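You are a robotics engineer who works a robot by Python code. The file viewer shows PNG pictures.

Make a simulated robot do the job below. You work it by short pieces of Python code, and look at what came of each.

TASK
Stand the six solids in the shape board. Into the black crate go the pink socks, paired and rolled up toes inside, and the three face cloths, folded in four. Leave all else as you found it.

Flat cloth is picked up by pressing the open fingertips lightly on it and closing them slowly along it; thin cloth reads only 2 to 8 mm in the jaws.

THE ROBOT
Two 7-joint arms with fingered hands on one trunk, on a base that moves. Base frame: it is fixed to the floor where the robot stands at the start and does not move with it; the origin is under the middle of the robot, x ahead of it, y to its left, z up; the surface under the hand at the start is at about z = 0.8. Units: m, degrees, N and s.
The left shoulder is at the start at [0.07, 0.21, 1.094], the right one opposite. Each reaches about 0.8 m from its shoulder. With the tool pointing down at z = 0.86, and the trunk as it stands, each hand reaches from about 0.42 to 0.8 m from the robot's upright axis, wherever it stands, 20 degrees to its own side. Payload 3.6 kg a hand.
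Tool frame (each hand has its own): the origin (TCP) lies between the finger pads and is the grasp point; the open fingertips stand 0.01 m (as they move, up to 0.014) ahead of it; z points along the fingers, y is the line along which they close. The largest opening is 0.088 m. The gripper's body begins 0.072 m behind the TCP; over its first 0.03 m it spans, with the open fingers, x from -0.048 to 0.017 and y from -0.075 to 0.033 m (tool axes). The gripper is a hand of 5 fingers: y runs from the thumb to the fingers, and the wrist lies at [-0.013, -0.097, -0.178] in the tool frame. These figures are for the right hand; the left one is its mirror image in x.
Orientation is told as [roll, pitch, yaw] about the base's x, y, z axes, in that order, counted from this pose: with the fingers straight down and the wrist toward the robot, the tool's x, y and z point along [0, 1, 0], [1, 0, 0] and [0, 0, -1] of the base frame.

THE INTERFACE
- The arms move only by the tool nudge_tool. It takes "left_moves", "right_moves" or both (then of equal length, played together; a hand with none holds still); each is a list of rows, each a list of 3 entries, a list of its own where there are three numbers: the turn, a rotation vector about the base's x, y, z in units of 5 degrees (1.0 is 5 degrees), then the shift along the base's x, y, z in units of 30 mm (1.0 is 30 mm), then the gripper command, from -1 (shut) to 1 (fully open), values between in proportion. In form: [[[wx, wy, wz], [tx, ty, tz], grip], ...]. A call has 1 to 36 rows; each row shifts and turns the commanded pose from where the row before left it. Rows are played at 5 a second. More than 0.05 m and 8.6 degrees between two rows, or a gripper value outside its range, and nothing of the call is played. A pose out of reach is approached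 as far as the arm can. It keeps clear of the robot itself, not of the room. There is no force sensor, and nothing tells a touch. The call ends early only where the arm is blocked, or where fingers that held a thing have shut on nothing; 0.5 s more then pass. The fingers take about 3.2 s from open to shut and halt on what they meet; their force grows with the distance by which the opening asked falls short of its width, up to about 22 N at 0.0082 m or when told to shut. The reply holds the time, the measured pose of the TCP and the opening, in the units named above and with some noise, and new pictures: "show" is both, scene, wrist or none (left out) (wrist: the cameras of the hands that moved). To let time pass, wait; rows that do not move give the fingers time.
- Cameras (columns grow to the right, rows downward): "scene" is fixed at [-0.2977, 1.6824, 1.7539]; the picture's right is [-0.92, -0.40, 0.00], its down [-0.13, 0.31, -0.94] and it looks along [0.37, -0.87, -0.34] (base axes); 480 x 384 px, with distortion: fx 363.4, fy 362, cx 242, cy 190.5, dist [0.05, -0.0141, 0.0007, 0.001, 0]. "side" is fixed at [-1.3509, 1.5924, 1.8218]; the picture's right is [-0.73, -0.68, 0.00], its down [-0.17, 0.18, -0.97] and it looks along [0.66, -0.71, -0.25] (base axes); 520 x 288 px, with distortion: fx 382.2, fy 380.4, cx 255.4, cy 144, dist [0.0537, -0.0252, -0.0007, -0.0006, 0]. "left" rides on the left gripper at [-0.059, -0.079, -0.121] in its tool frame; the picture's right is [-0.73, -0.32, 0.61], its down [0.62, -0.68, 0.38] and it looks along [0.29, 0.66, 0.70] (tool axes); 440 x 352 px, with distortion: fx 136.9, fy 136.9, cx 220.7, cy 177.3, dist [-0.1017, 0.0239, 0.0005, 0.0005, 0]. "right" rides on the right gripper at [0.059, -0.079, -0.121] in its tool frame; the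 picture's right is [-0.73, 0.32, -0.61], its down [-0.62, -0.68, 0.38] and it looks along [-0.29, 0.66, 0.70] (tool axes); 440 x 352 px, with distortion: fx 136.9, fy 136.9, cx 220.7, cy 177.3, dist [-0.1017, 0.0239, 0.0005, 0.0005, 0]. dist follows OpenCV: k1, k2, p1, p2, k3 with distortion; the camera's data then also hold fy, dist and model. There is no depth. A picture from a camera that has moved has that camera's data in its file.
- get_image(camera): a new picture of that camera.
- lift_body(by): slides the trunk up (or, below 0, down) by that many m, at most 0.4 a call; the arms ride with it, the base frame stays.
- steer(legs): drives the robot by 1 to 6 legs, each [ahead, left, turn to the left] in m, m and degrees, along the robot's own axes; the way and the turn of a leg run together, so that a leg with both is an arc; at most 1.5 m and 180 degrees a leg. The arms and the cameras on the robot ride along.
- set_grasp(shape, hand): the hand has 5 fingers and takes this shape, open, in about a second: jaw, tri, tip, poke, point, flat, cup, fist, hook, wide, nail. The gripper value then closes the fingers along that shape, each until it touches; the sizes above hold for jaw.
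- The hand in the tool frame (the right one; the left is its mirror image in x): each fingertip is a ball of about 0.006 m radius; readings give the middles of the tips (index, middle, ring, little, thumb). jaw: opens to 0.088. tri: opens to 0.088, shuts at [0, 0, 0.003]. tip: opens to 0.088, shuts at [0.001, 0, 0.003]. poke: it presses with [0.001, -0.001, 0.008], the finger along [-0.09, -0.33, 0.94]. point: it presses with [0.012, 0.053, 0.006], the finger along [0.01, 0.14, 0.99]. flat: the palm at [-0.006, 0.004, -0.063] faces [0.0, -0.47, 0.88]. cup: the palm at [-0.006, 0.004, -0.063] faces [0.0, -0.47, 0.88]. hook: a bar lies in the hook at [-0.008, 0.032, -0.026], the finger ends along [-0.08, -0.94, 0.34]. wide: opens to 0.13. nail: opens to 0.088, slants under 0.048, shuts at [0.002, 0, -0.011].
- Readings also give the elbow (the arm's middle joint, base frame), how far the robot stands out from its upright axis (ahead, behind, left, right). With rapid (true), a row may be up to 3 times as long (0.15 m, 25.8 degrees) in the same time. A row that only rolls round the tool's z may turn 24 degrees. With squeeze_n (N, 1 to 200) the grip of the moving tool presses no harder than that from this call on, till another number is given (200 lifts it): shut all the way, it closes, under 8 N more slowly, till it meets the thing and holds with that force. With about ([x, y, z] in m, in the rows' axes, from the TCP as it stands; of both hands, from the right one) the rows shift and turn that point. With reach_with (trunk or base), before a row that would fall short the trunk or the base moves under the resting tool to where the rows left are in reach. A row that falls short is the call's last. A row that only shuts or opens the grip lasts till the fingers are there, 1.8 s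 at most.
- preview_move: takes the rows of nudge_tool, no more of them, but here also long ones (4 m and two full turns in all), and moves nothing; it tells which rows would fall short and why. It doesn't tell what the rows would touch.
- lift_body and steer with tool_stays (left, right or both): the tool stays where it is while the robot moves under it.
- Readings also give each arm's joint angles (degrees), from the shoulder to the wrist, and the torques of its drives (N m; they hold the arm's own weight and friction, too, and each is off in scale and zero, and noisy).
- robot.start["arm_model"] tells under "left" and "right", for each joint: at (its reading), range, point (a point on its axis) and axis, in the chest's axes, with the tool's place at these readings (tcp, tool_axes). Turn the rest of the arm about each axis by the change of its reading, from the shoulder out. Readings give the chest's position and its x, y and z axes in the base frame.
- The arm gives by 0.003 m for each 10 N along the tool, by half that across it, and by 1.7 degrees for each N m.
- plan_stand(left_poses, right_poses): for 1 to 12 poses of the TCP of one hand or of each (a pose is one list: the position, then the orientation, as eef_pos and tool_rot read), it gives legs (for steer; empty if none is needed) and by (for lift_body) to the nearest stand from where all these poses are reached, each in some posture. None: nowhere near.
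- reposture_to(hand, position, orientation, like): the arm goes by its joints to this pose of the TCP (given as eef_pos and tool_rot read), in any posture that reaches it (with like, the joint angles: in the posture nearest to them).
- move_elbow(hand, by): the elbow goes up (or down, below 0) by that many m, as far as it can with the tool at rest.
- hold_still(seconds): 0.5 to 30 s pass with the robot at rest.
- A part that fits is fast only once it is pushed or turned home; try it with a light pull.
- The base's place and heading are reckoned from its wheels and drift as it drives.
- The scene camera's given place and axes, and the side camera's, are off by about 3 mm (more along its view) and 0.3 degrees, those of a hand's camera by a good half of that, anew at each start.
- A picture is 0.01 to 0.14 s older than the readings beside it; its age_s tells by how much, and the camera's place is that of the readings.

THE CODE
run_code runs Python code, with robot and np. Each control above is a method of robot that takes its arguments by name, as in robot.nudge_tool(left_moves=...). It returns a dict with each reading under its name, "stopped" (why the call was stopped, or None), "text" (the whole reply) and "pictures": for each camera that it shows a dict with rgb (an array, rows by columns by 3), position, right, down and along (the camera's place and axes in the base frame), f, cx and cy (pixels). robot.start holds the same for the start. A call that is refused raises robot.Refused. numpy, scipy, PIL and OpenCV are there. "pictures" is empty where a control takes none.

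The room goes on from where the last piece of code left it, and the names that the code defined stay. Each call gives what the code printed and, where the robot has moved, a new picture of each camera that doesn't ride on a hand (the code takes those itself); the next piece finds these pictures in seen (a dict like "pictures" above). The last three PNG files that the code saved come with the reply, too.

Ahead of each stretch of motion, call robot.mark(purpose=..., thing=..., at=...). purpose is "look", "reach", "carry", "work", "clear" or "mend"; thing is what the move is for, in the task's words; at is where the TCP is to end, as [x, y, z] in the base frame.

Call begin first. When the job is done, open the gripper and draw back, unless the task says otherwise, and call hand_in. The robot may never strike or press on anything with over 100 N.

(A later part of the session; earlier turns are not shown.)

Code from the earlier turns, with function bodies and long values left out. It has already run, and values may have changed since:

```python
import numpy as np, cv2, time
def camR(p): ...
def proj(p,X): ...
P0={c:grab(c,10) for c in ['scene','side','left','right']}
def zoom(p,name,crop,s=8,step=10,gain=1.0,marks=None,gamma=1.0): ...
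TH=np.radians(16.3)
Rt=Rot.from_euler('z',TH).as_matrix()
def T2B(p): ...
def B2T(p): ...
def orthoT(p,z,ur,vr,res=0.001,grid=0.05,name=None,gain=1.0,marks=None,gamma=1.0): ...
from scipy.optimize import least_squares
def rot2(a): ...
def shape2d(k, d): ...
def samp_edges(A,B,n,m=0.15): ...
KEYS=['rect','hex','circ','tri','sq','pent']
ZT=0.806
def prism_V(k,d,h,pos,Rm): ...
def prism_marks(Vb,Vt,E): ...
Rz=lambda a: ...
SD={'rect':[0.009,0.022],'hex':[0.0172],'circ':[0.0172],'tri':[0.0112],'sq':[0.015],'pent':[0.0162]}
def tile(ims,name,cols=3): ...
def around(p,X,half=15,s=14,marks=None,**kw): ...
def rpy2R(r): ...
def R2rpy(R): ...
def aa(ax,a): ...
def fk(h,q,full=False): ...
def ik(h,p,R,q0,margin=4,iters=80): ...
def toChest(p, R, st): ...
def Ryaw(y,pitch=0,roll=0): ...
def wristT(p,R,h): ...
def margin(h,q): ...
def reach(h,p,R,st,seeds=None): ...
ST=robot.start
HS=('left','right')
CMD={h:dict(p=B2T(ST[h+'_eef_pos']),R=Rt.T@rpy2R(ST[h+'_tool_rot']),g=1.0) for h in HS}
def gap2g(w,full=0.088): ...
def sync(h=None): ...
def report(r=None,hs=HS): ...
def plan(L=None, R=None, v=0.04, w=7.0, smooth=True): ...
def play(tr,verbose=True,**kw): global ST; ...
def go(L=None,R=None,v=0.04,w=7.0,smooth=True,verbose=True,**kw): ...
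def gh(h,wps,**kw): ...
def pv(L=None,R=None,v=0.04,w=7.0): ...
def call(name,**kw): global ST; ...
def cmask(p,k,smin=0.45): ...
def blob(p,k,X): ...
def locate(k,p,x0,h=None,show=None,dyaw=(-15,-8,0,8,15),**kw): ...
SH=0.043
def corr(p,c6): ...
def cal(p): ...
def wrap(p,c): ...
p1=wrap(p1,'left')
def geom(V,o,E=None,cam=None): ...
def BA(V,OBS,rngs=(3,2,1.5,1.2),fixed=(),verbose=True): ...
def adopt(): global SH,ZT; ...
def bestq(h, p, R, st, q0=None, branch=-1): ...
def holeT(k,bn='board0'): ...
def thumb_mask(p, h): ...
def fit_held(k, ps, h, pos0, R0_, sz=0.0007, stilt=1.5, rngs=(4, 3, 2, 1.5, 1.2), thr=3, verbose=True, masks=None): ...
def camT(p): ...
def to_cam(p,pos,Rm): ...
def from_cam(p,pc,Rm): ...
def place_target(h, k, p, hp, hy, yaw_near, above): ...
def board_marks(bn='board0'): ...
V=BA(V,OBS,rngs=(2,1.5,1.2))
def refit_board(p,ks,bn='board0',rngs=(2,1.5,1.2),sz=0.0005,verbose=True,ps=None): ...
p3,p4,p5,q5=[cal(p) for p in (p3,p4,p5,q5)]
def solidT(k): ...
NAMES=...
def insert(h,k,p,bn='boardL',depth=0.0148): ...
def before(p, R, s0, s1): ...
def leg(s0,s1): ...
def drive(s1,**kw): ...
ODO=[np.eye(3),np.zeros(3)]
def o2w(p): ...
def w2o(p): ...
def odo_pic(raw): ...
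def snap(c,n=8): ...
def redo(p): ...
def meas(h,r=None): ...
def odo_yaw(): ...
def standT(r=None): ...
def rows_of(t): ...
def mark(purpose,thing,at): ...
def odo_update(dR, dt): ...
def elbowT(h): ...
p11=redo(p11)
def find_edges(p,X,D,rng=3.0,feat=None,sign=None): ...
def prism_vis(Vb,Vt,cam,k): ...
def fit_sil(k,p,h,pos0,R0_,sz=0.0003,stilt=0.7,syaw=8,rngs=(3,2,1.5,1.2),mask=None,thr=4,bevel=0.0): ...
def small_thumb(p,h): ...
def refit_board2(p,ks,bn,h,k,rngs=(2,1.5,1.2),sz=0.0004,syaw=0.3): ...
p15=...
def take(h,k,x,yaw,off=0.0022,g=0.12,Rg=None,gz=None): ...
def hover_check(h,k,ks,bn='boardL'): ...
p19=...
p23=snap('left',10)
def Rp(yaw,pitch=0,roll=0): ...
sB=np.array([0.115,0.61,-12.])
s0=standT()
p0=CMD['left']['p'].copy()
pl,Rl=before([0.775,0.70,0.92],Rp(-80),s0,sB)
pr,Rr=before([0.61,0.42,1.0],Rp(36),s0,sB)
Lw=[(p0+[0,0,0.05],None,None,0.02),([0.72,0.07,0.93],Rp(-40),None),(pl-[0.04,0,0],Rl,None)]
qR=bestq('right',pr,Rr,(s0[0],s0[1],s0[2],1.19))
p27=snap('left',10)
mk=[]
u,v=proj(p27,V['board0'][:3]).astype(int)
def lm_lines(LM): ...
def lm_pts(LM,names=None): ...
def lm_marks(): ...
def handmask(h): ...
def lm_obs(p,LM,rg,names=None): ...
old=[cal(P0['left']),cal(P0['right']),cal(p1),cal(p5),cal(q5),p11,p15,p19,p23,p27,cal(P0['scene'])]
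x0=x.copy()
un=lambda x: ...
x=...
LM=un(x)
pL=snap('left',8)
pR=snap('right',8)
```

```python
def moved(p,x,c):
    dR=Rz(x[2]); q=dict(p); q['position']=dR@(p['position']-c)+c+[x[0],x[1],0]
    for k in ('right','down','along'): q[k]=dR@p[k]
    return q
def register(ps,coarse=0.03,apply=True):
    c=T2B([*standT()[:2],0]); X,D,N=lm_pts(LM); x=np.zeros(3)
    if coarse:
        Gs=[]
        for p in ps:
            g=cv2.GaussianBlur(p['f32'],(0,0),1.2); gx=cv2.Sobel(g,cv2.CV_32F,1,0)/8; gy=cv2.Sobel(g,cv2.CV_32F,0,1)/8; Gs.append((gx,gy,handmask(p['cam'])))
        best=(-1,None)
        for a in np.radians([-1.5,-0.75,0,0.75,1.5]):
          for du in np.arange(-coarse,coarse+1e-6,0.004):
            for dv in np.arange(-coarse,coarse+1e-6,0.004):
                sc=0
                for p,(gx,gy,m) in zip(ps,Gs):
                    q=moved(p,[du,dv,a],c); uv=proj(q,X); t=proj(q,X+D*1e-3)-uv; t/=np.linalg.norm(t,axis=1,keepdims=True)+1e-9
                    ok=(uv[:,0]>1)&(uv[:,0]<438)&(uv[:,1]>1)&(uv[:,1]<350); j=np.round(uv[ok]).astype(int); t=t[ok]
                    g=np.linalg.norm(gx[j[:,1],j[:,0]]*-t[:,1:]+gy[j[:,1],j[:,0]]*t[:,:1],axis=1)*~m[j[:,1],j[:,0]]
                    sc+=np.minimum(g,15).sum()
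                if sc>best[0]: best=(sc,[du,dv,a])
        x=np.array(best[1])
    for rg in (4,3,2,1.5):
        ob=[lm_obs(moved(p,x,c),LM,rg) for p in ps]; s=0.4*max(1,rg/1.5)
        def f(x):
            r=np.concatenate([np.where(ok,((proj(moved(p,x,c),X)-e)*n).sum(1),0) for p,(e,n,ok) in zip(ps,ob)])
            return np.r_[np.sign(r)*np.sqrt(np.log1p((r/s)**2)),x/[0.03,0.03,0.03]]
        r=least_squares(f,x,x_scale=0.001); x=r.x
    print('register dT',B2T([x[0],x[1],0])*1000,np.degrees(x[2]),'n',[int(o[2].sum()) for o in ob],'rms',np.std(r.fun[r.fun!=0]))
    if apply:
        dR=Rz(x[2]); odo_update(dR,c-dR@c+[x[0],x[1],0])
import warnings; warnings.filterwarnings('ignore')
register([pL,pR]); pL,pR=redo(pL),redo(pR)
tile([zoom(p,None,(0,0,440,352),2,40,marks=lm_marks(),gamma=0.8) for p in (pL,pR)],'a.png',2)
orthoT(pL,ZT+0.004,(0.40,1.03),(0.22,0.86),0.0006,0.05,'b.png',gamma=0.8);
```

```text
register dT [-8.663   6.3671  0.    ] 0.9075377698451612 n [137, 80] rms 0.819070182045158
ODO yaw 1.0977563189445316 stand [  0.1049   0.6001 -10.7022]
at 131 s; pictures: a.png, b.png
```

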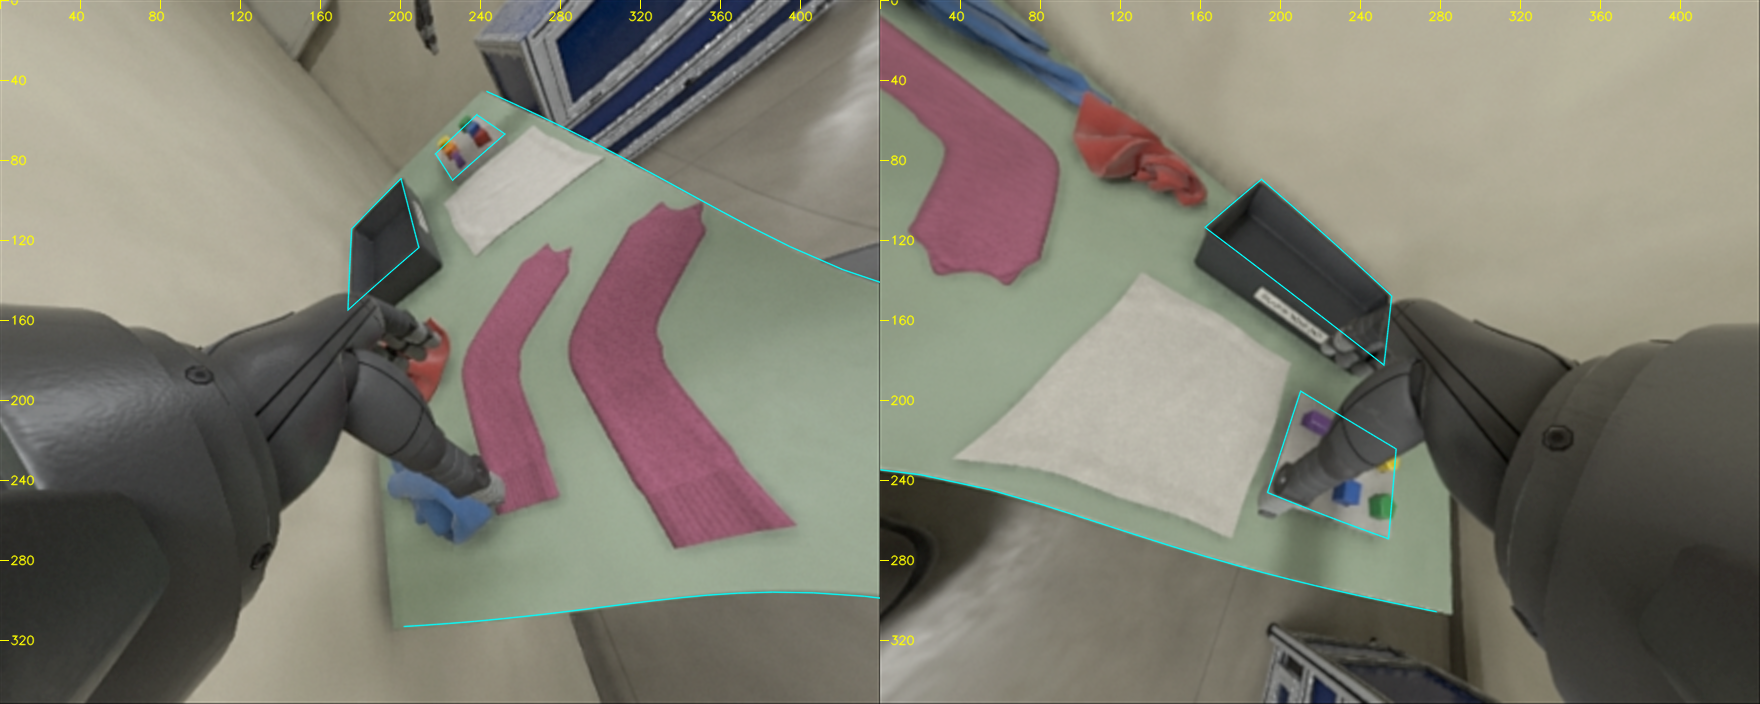

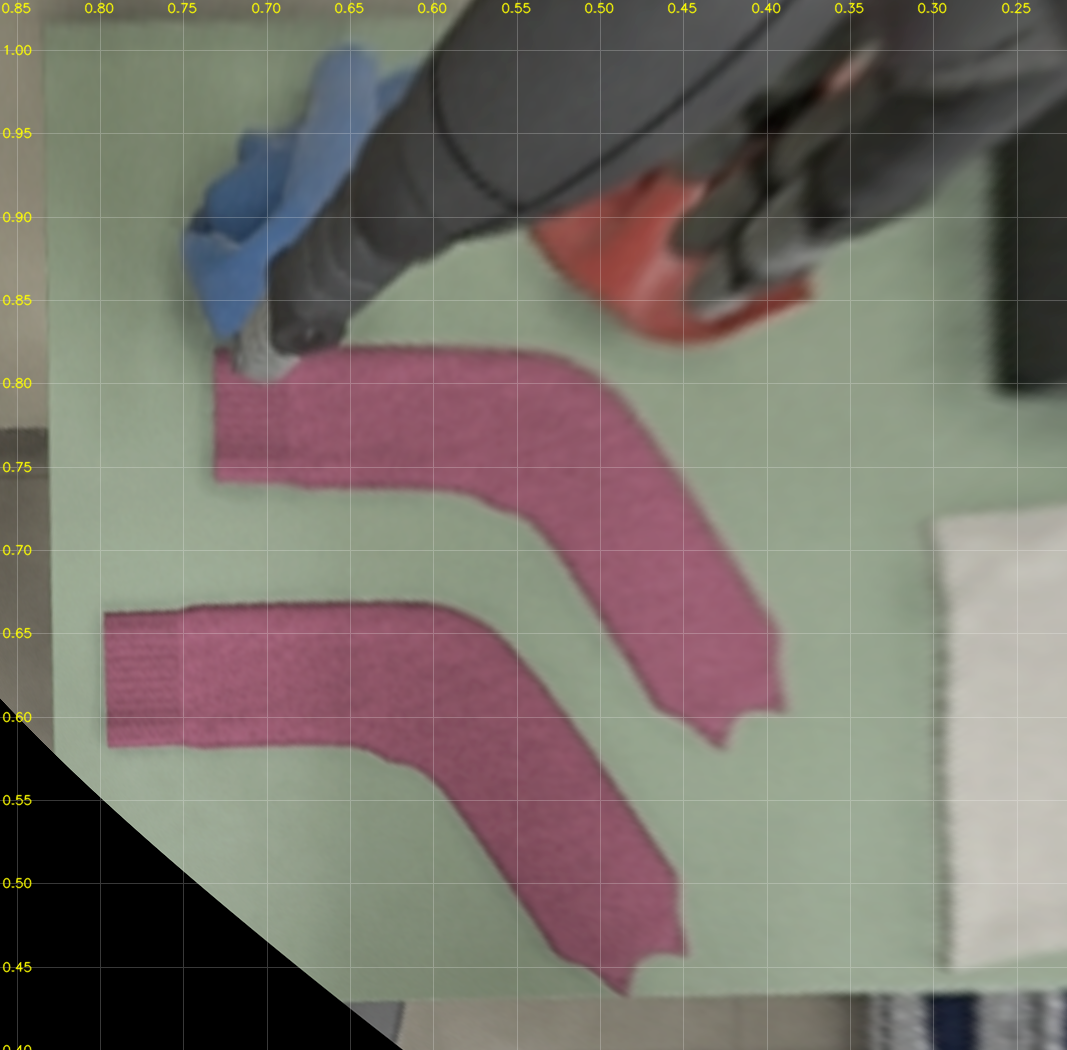

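```python
def repost(h,p,R,like=None):
    kw=dict(hand=h,position=[float(a) for a in w2o(T2B(p))],orientation=[float(a) for a in R2rpy(ODO[0].T@Rt@R)])
    if like is not None: kw['like']=[float(a) for a in like]
    r=call('reposture_to',**kw); sync(); report(); return r
def stq(): s=standT(); return (s[0],s[1],s[2],ST['chest position'][2])
d1=np.array([np.cos(np.radians(33.5)),np.sin(np.radians(33.5)),0])
toeF=np.array([0.603,0.41,0])+0.03*d1; cufF=np.array([0.775,0.731-0.030,0])
pr=toeF+[-0.015,-0.01,0.95]
m,qR=bestq('right',pr,Rp(33.5),stq()); print(m,qR)
mark('reach','far pink sock',toeF+[0,0,0.814])
repost('right',pr,Rp(33.5),qR)
Lw=[(cufF+[0,0,0.86],Rp(-85),-0.1)]; Rw=[(toeF+[0,0,0.86],Rp(33.5),-0.1)]
dN=np.array([-0.154,0.063,0])
pv(L=Lw+[(cufF+[0,0,0.812],None,None),(cufF+[0,0,0.93],None,None),(cufF+dN+[0,0,0.82],None,None)],R=Rw+[(toeF+[0,0,0.812],None,None),(toeF+[0,0,0.93],None,None),(toeF+dN+[0,0,0.82],None,None)]);
```

```text
26.86703867029305 [ 75.6193  43.4258 -83.4418 104.4387  67.0735 -54.133   20.2524]
t 135.1 stopped: None chest [0.112 0.589 1.193]
  left T [0.7226 0.6882 1.0201] rpy [ -0.2  -0.3 -79.4] err mm [0. 0. 0.] gap 0.0804 q [100.5, 48.3, -105.6, 78.7, 125.8, -56.3, -48.7]
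  right T [0.6135 0.417  0.9505] rpy [-0.2  0.1 33.6] err mm [0. 0. 0.] gap 0.0876 q [73.6, 42.5, -80.4, 104.9, 65.9, -56.2, 19.6]
15 rows: every row is in reach
left fingertips at the last pose, as now bent (base frame): [[0.406, 0.841, 0.818], [0.42, 0.845, 0.816], [0.433, 0.85, 0.82], [0.444, 0.857, 0.836], [0.377, 0.936, 0.819]]
right fingertips at the last pose, as now bent (base frame): [[0.353, 0.627, 0.817], [0.364, 0.618, 0.816], [0.375, 0.609, 0.819], [0.383, 0.599, 0.835], [0.291, 0.549, 0.818]]
at 135 s; pictures: scene, side
```

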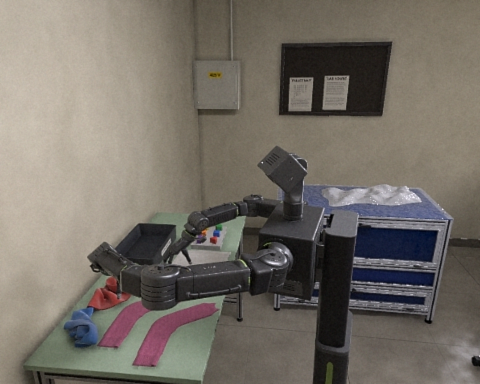

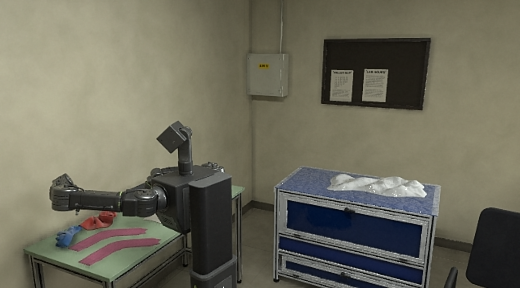

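```python
go(L=Lw,R=Rw,v=0.03)
pL=snap('left',8); pR=snap('right',8)
ZC=ZT+0.004
def tipsT(h):
    tp,tR=meas(h); return np.array([tp+tR@np.array(t) for t in ST[h+'_fingertips']])
tile([orthoT(pL,ZC,(0.55,0.87),(0.55,0.87),0.0004,0.02,gamma=0.8,marks=list(tipsT('left'))),orthoT(pR,ZC,(0.42,0.74),(0.3,0.62),0.0004,0.02,gamma=0.8,marks=list(tipsT('right')))],'a.png',2)
```

```text
t 140.3 stopped: None chest [0.113 0.589 1.193]
  left T [0.7751 0.7005 0.8604] rpy [  0.   -0.3 -85. ] err mm [ 0.1 -0.5  0.4] gap 0.0396 q [77.0, 31.1, -97.5, 40.0, 132.7, -60.5, -80.8]
  right T [0.6273 0.4261 0.8595] rpy [ 0.2 -0.1 33.6] err mm [-0.7 -0.5 -0.5] gap 0.0396 q [65.8, 37.4, -84.9, 95.0, 59.2, -46.1, 18.1]
at 140 s; pictures: scene, side, a.png
```

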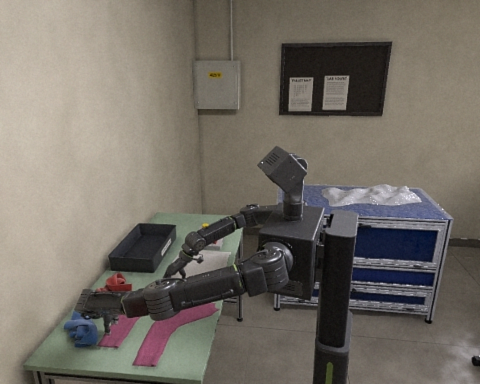

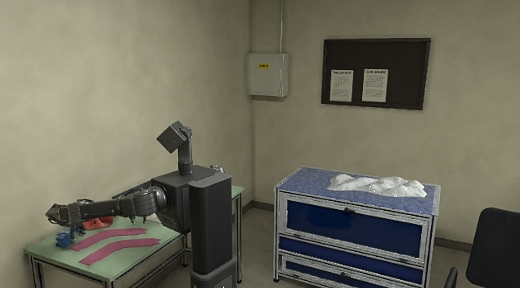

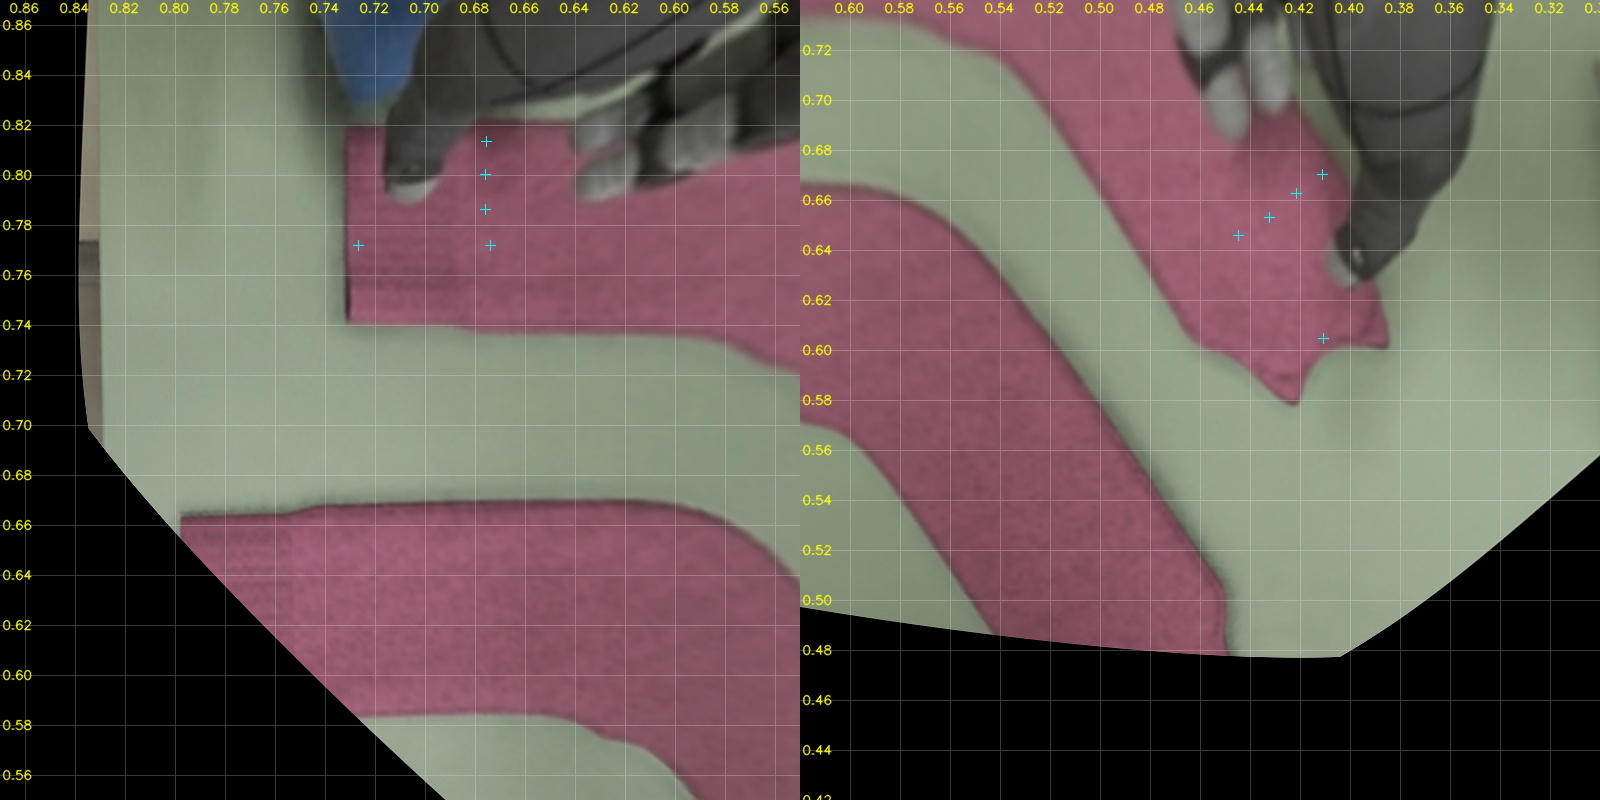

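```python
def tq(h): return np.array(ST[h+'_joint torques'])
tq0={h:tq(h) for h in HS}
cufF=cufF+[0.002,-0.004,0]
go(L=[(cufF+[0,0,0.825],None,None,0.02),(cufF+[0,0,0.8135],None,None,2)],R=[(toeF+[0,0,0.825],None,None,0.02),(toeF+[0,0,0.8135],None,None,2)])
for h in HS: print(h,tq(h)-tq0[h],'\n',tipsT(h))
pL=snap('left',6); pR=snap('right',6)
def near(p,h,half=55,s=7,**kw):
    cx=228 if h=='left' else 213
    return zoom(p,None,(cx-half,203-half,cx+half,203+half),s,20,gamma=kw.pop('gamma',0.75),**kw)
tile([near(pL,'left'),near(pR,'right')],'a.png',2)
```

```text
t 142.2 stopped: None chest [0.113 0.589 1.193]
  left T [0.7775 0.6954 0.813 ] rpy [  0.   -0.3 -85.1] err mm [ 0.5 -1.6 -0.5] gap 0.0396 q [70.7, 21.3, -93.5, 21.0, 133.7, -64.0, -90.6]
  right T [0.6274 0.4259 0.8129] rpy [ 0.2 -0.1 33.6] err mm [-0.6 -0.7 -0.6] gap 0.0396 q [61.3, 35.2, -85.8, 89.6, 56.4, -41.2, 16.4]
left [-0.32  0.25 -1.55  0.18  0.03 -0.05  0.  ] 
 [[0.7742 0.669  0.8096]
 [0.7888 0.671  0.8106]
 [0.8029 0.6709 0.8134]
 [0.8158 0.6706 0.8229]
 [0.7745 0.7216 0.8108]]
right [ 0.45  0.37 -0.3   0.05  0.07 -0.03 -0.04] 
 [[0.6461 0.4447 0.8101]
 [0.6535 0.4321 0.8102]
 [0.6631 0.4214 0.8129]
 [0.6705 0.4111 0.8227]
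 [0.6048 0.4107 0.8098]]
at 142 s; pictures: scene, side, a.png
```

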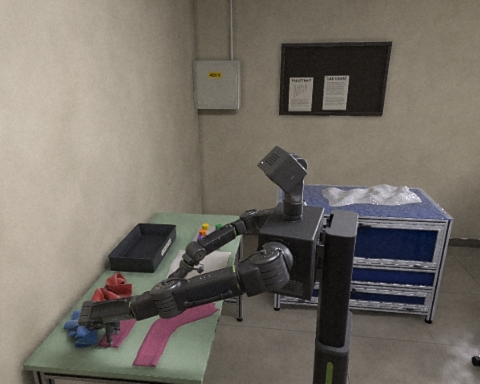

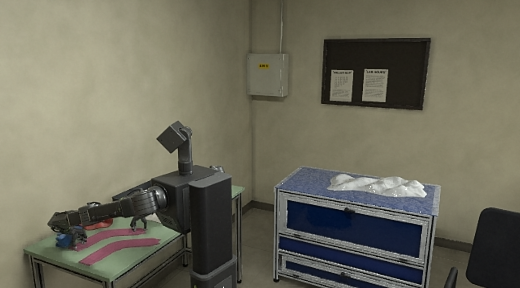

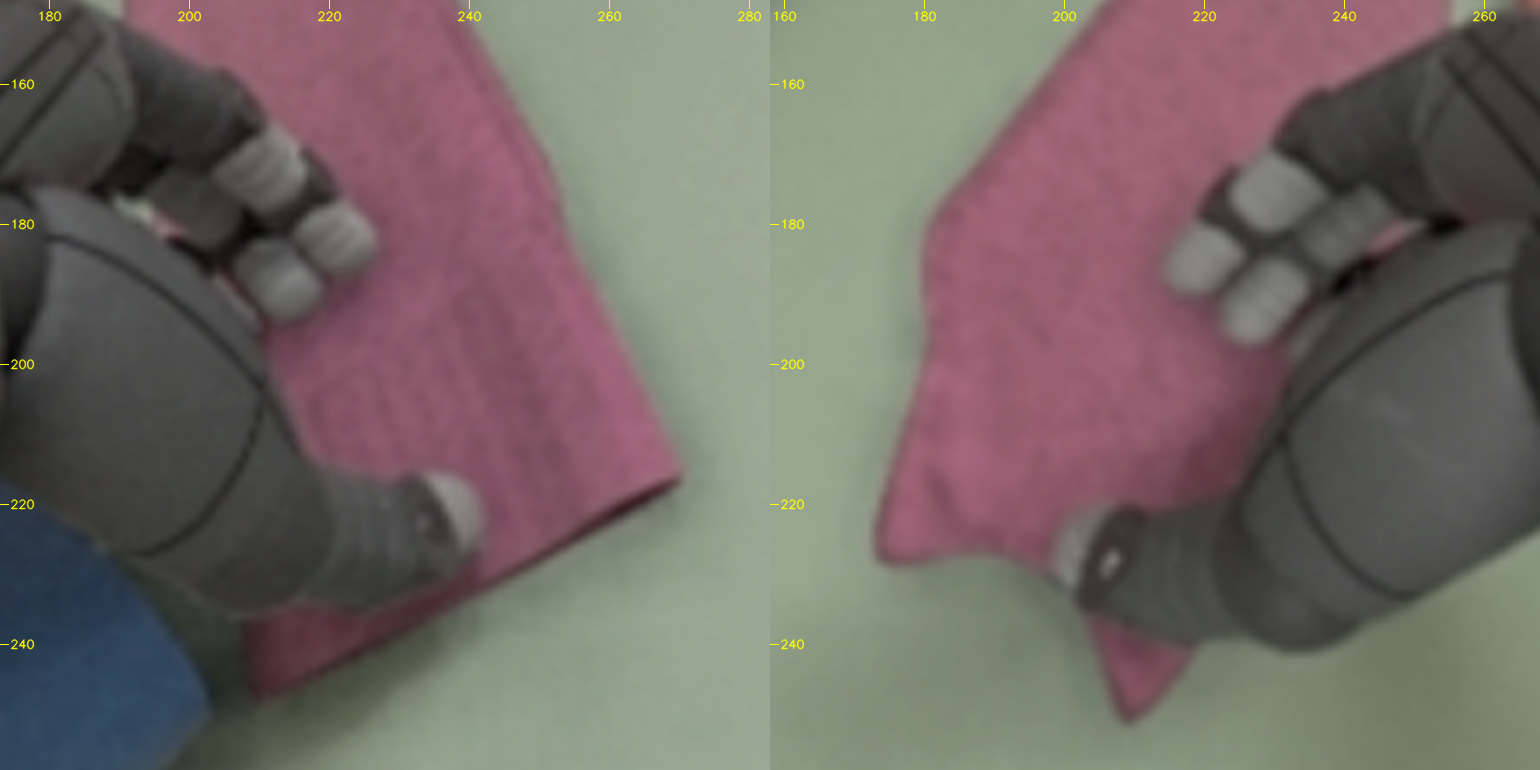

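```python
def force(h,dt,q=None):
    q=np.array(ST[h+'_joint angles']) if q is None else q
    pp,RR,pts,axs=fk(h,q,True); J=np.cross(axs,pp-pts)
    w=np.array([1/.3,1/.3,1/.3,1/.15,1/.05,1/.05,1/.05])
    F=np.linalg.lstsq(J*w[:,None],-dt*w,rcond=None)[0]
    return np.round(Rz(np.radians(standT()[2]))@F,1)
tq0={h:tq(h) for h in HS}
go(L=[(cufF+[0,0,0.8105],None,None,2)],R=[(toeF+[0,0,0.8105],None,None,2)])
for h in HS: print(h,tq(h)-tq0[h],force(h,tq(h)-tq0[h]),'\n',tipsT(h)[:,2])
pL=snap('left',6); pR=snap('right',6)
tile([near(pL,'left'),near(pR,'right')],'a.png',2)
```

```text
t 143.1 stopped: None chest [0.112 0.589 1.193]
  left T [0.7774 0.6955 0.8114] rpy [  0.   -0.3 -85.1] err mm [ 0.4 -1.5  0.9] gap 0.0396 q [70.3, 19.7, -93.1, 17.8, 134.0, -65.0, -91.9]
  right T [0.6276 0.4258 0.8113] rpy [ 0.2 -0.3 33.6] err mm [-0.4 -0.8  0.8] gap 0.0396 q [61.0, 35.1, -85.8, 89.2, 56.3, -40.8, 16.2]
left [-0.87 -0.58 -0.71 -0.07 -0.15 -0.07 -0.01] [0.4 0.1 1.6] 
 [0.808  0.809  0.8118 0.8213 0.8095]
right [-1.95 -0.07 -1.06 -0.64 -0.05 -0.25 -0.01] [-1.1 -0.6  4.5] 
 [0.8086 0.8087 0.8114 0.8212 0.8081]
at 143 s; pictures: scene, side, a.png
```

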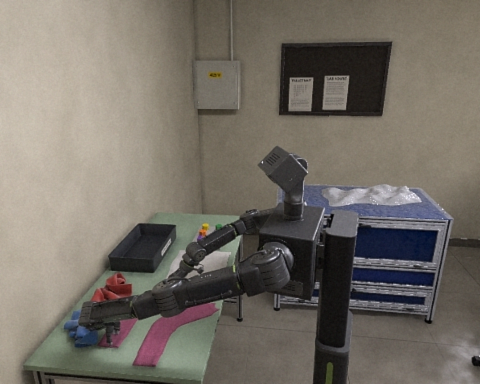

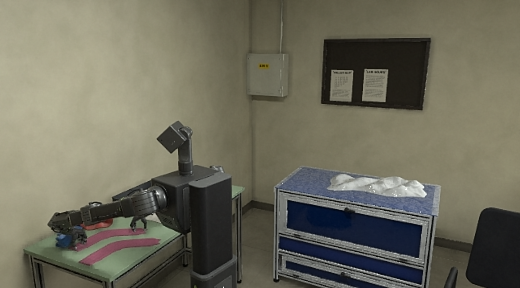

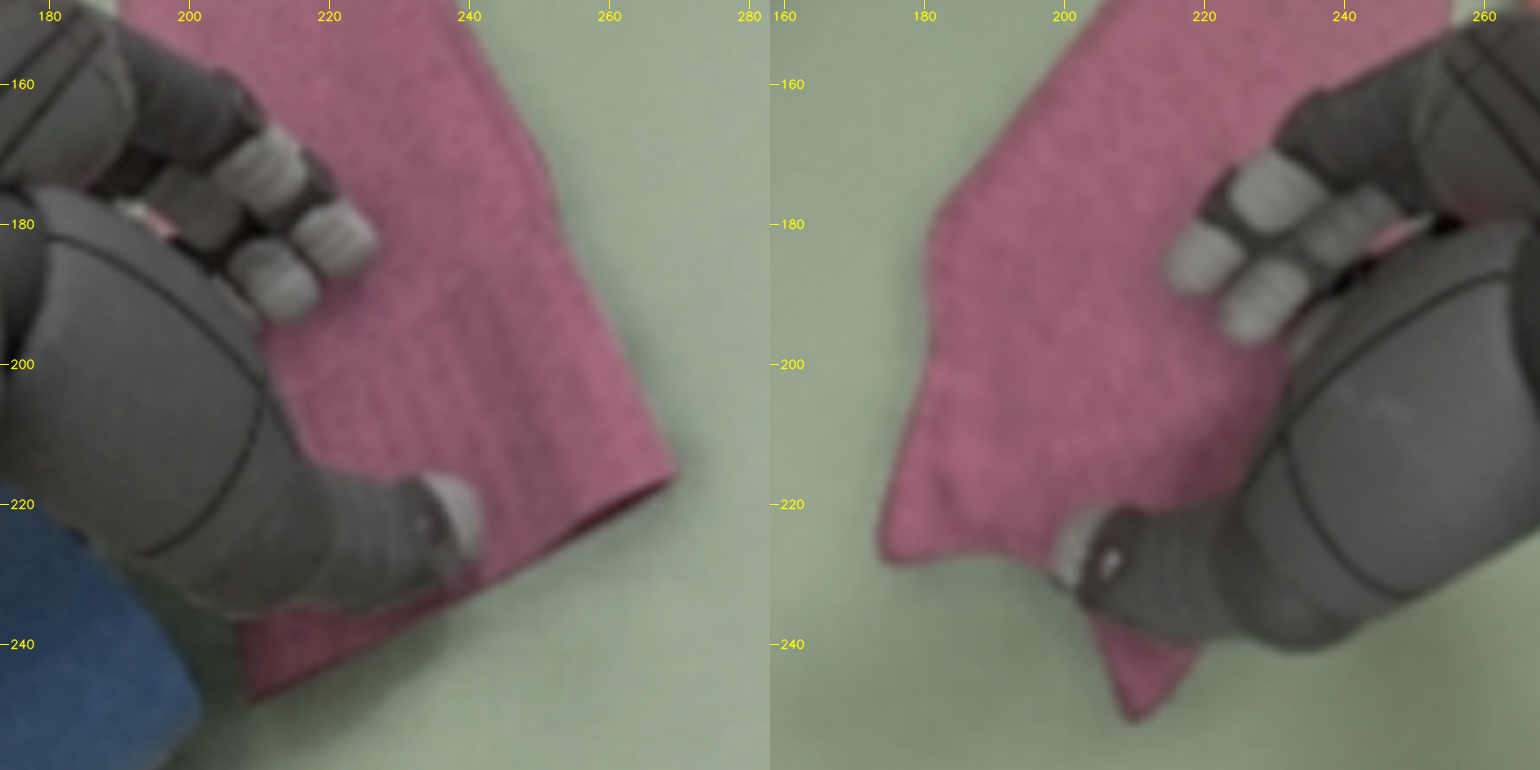

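```python
go(L=[(None,None,-1.0,9),(None,None,-1.0,2)],R=[(None,None,-1.0,9),(None,None,-1.0,2)],smooth=False,squeeze_n=200)
for h in HS: print(h,force(h,tq(h)-tq0[h]),ST[h+'_fingertips'])
pL=snap('left',6); pR=snap('right',6)
tile([near(pL,'left'),near(pR,'right')],'a.png',2)
def scene_view(name='s.png',crop=(40,240,260,384),s=6,n=5):
    p=snap('scene',n); zoom(p,name,crop,s,20,gamma=0.8); return p
sv=scene_view()
```

```text
t 146.3 stopped: None chest [0.112 0.589 1.193]
  left T [0.7774 0.6956 0.8111] rpy [  0.   -0.3 -85. ] err mm [ 0.4 -1.4  0.6] gap 0.0044 q [70.3, 19.7, -93.0, 17.8, 134.0, -65.0, -91.9]
  right T [0.6277 0.426  0.8115] rpy [ 0.2 -0.2 33.6] err mm [-0.3 -0.6  1. ] gap 0.0036 q [61.1, 35.1, -85.8, 89.2, 56.4, -40.9, 16.2]
left [ 0.2 -0.7  1.9] [[-0.0124, 0.0059, 0.002], [0.0096, 0.0077, 0.0021], [0.0233, 0.0034, 0.0008], [0.036, 0.0046, -0.0098], [-0.0012, 0.0013, -0.0007]]
right [0.4 0.4 3.7] [[0.0014, 0.0106, 0.0045], [-0.0098, 0.0079, 0.0031], [-0.0228, 0.0033, 0.0005], [-0.0364, 0.0048, -0.0097], [-0.0006, -0.0002, -0.0015]]
at 147 s; pictures: scene, side, a.png, s.png
```

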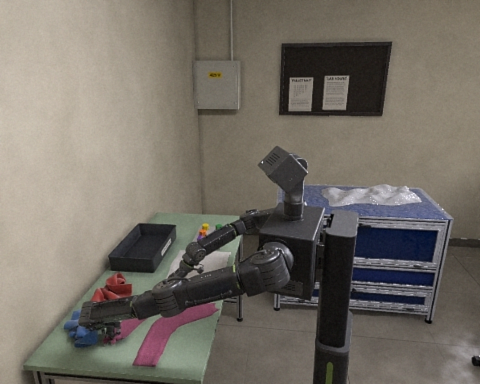

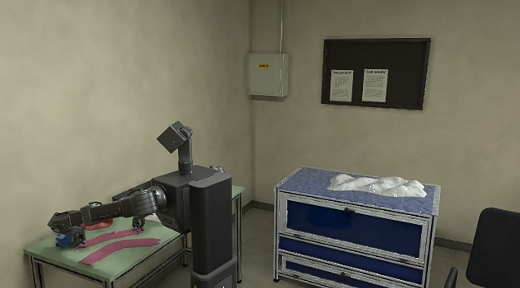

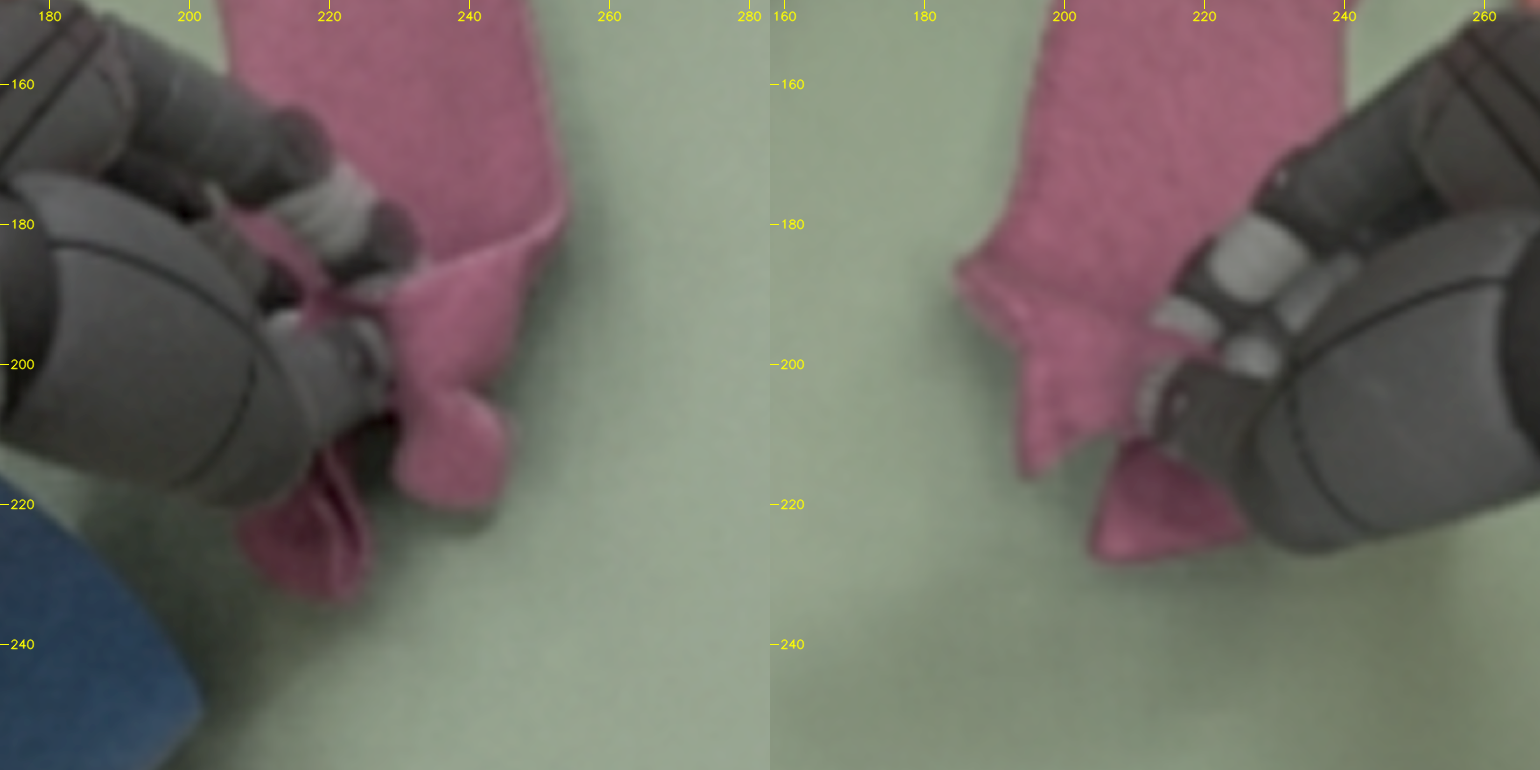

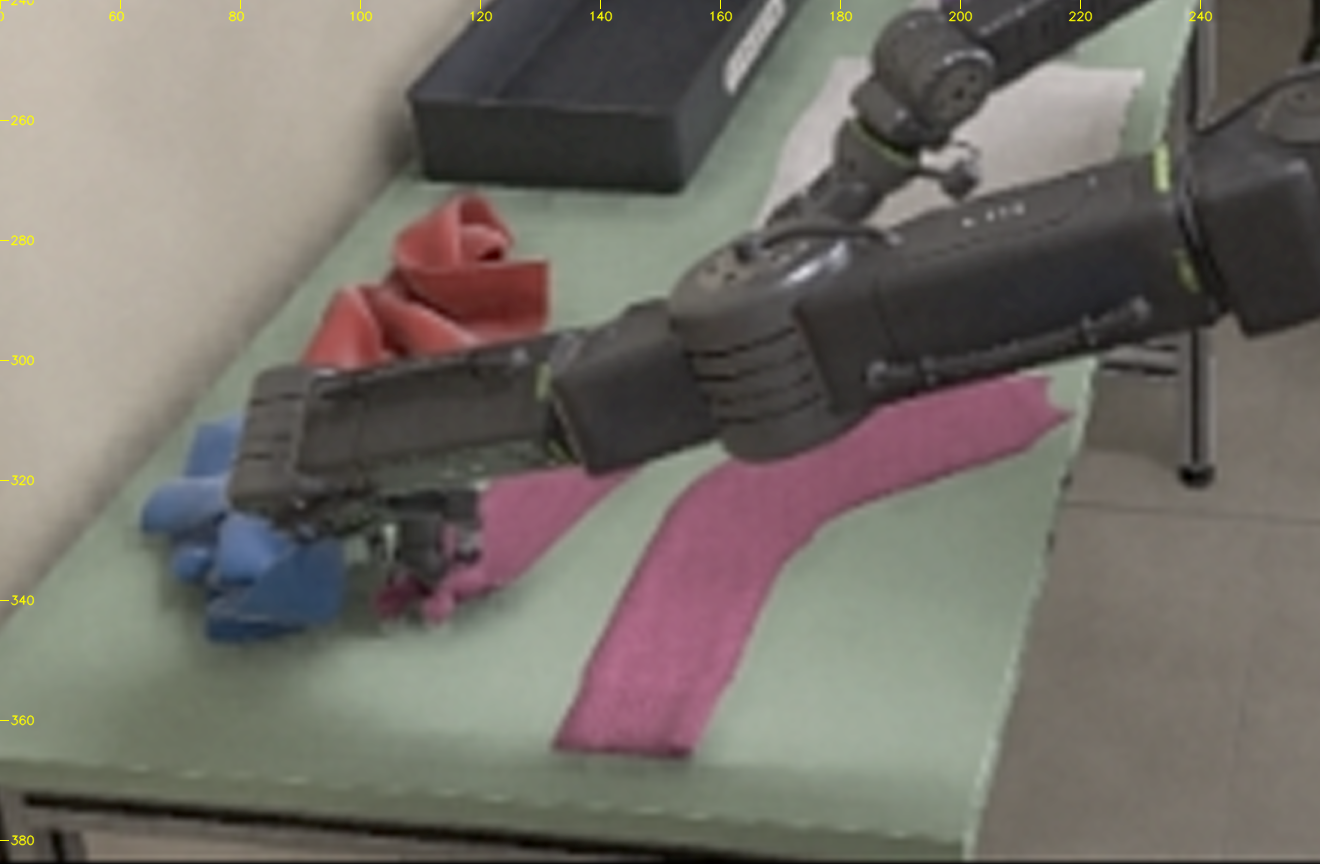

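```python
cufN=cufF+[-0.158,0.066-0.02,0]; toeN=toeF+[-0.148,0.061,0]+0.02*d1
mark('carry','far pink sock onto the near one',toeN+[0,0,0.82])
nrm=np.array([0.875,-0.485,0])   # from the chord toward the heel
Lw=[(cufF+[-0.005,-0.012,0.86],None,None,0.02),(cufN+0.085*nrm+[0,0,0.92],Rp(-88),None,0.025)]
Rw=[(toeF+0.012*d1+[0,0,0.86],None,None,0.02),(toeN+0.085*nrm+[0,0,0.92],None,None,0.025)]
go(L=Lw,R=Rw)
def both(name='a.png',s=2):
    global pL,pR
    pL=snap('left',5); pR=snap('right',5)
    tile([zoom(p,None,(0,0,440,352),s,40,gamma=0.8) for p in (pL,pR)],name,2)
def fixed(name='s.png',cs=(40,230,260,384),cd=(30,170,230,288)):
    global sv,dv
    sv=snap('scene',5); dv=snap('side',5)
    tile([zoom(sv,None,cs,4,20,gamma=0.8),zoom(dv,None,cd,5,20,gamma=0.8)],name,2)
both(); fixed()
```

```text
t 149.4 stopped: None chest [0.112 0.589 1.192]
  left T [0.6924 0.7008 0.9204] rpy [  0.   -0.1 -87.8] err mm [-0.9 -0.9  0.4] gap 0.0008 q [89.7, 50.5, -106.6, 81.2, 126.4, -50.8, -62.6]
  right T [0.5711 0.4569 0.9197] rpy [ 0.2 -0.1 33.6] err mm [ 0.1 -0.5 -0.3] gap 0.0032 q [69.0, 41.6, -82.5, 113.9, 54.5, -57.3, 31.7]
at 150 s; pictures: scene, side, a.png, s.png
```

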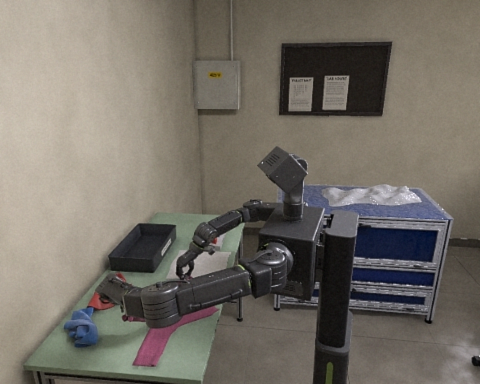

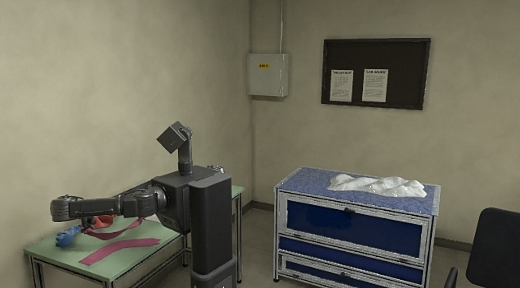

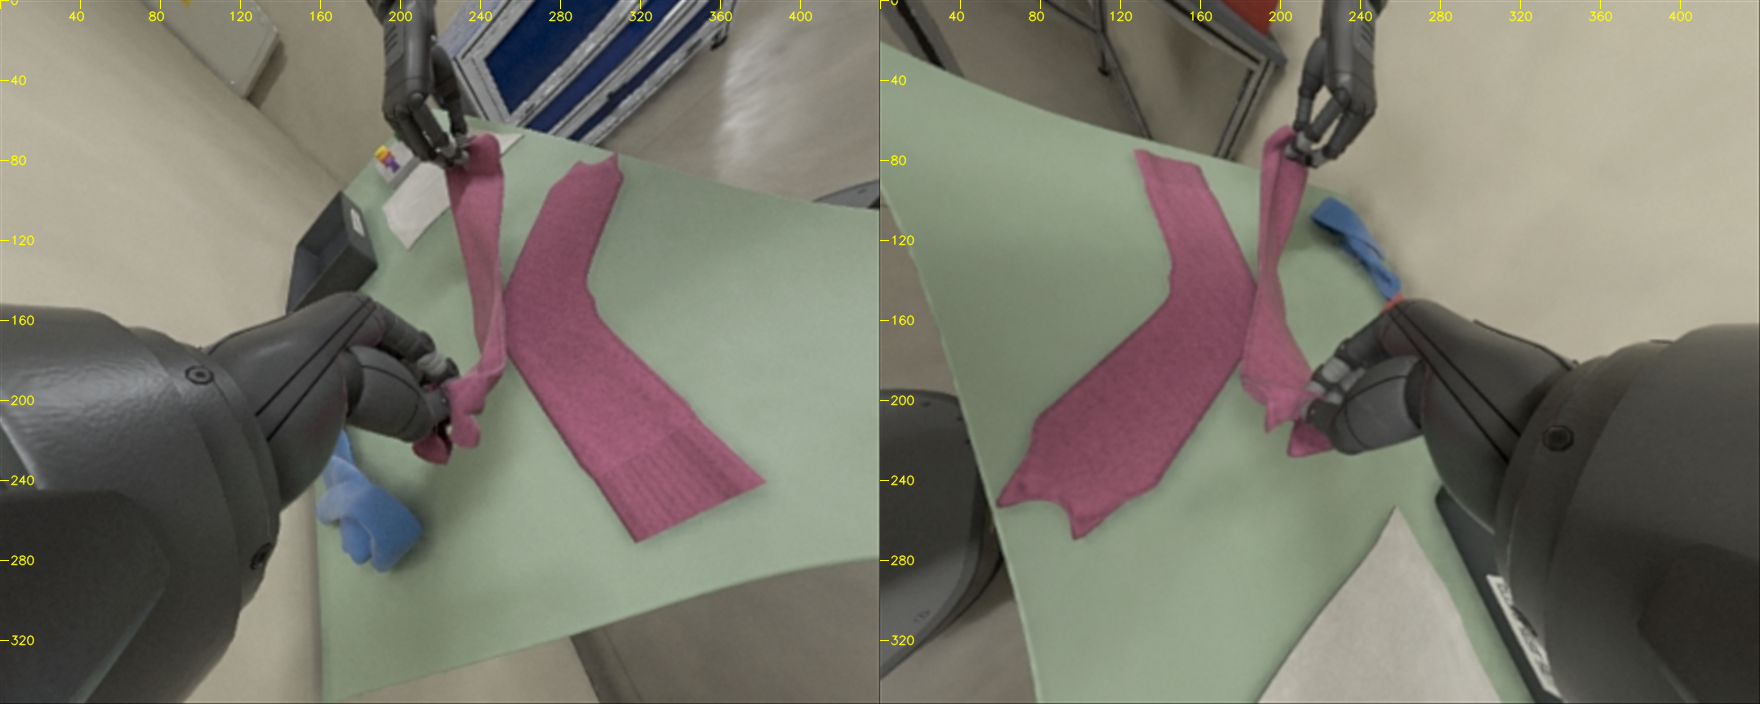

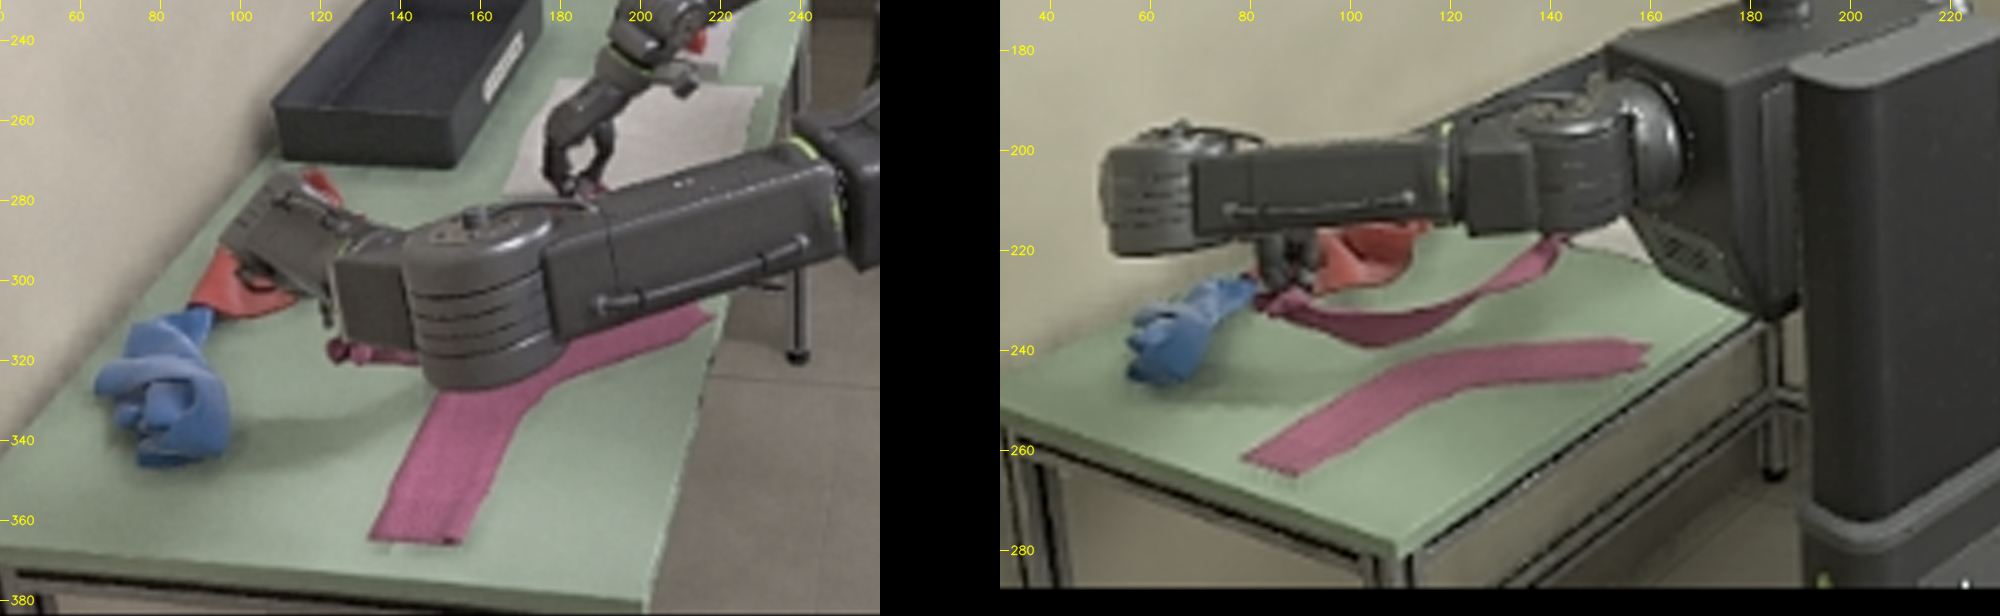

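```python
arc=[(0.072,0.895),(0.04,0.872),(0.012,0.842),(0.0,0.819)]
Lw=[(cufN+a*nrm+[0,0,z],None,None,0.018) for a,z in arc]; Rw=[(toeN+a*nrm+[0,0,z],None,None,0.018) for a,z in arc]
go(L=Lw,R=Rw)
both(); fixed()
```

```text
t 153.0 stopped: None chest [0.112 0.59  1.193]
  left T [0.6175 0.7423 0.8196] rpy [ -0.1  -0.1 -87.8] err mm [-1.5 -0.7  0.6] gap 0.0008 q [78.4, 59.8, -110.4, 92.3, 122.3, -37.3, -68.5]
  right T [0.4958 0.4986 0.8188] rpy [ 0.2 -0.1 33.6] err mm [-0.9  0.  -0.2] gap 0.0032 q [53.1, 39.2, -88.7, 119.2, 28.8, -56.1, 45.2]
at 153 s; pictures: scene, side, a.png, s.png
```

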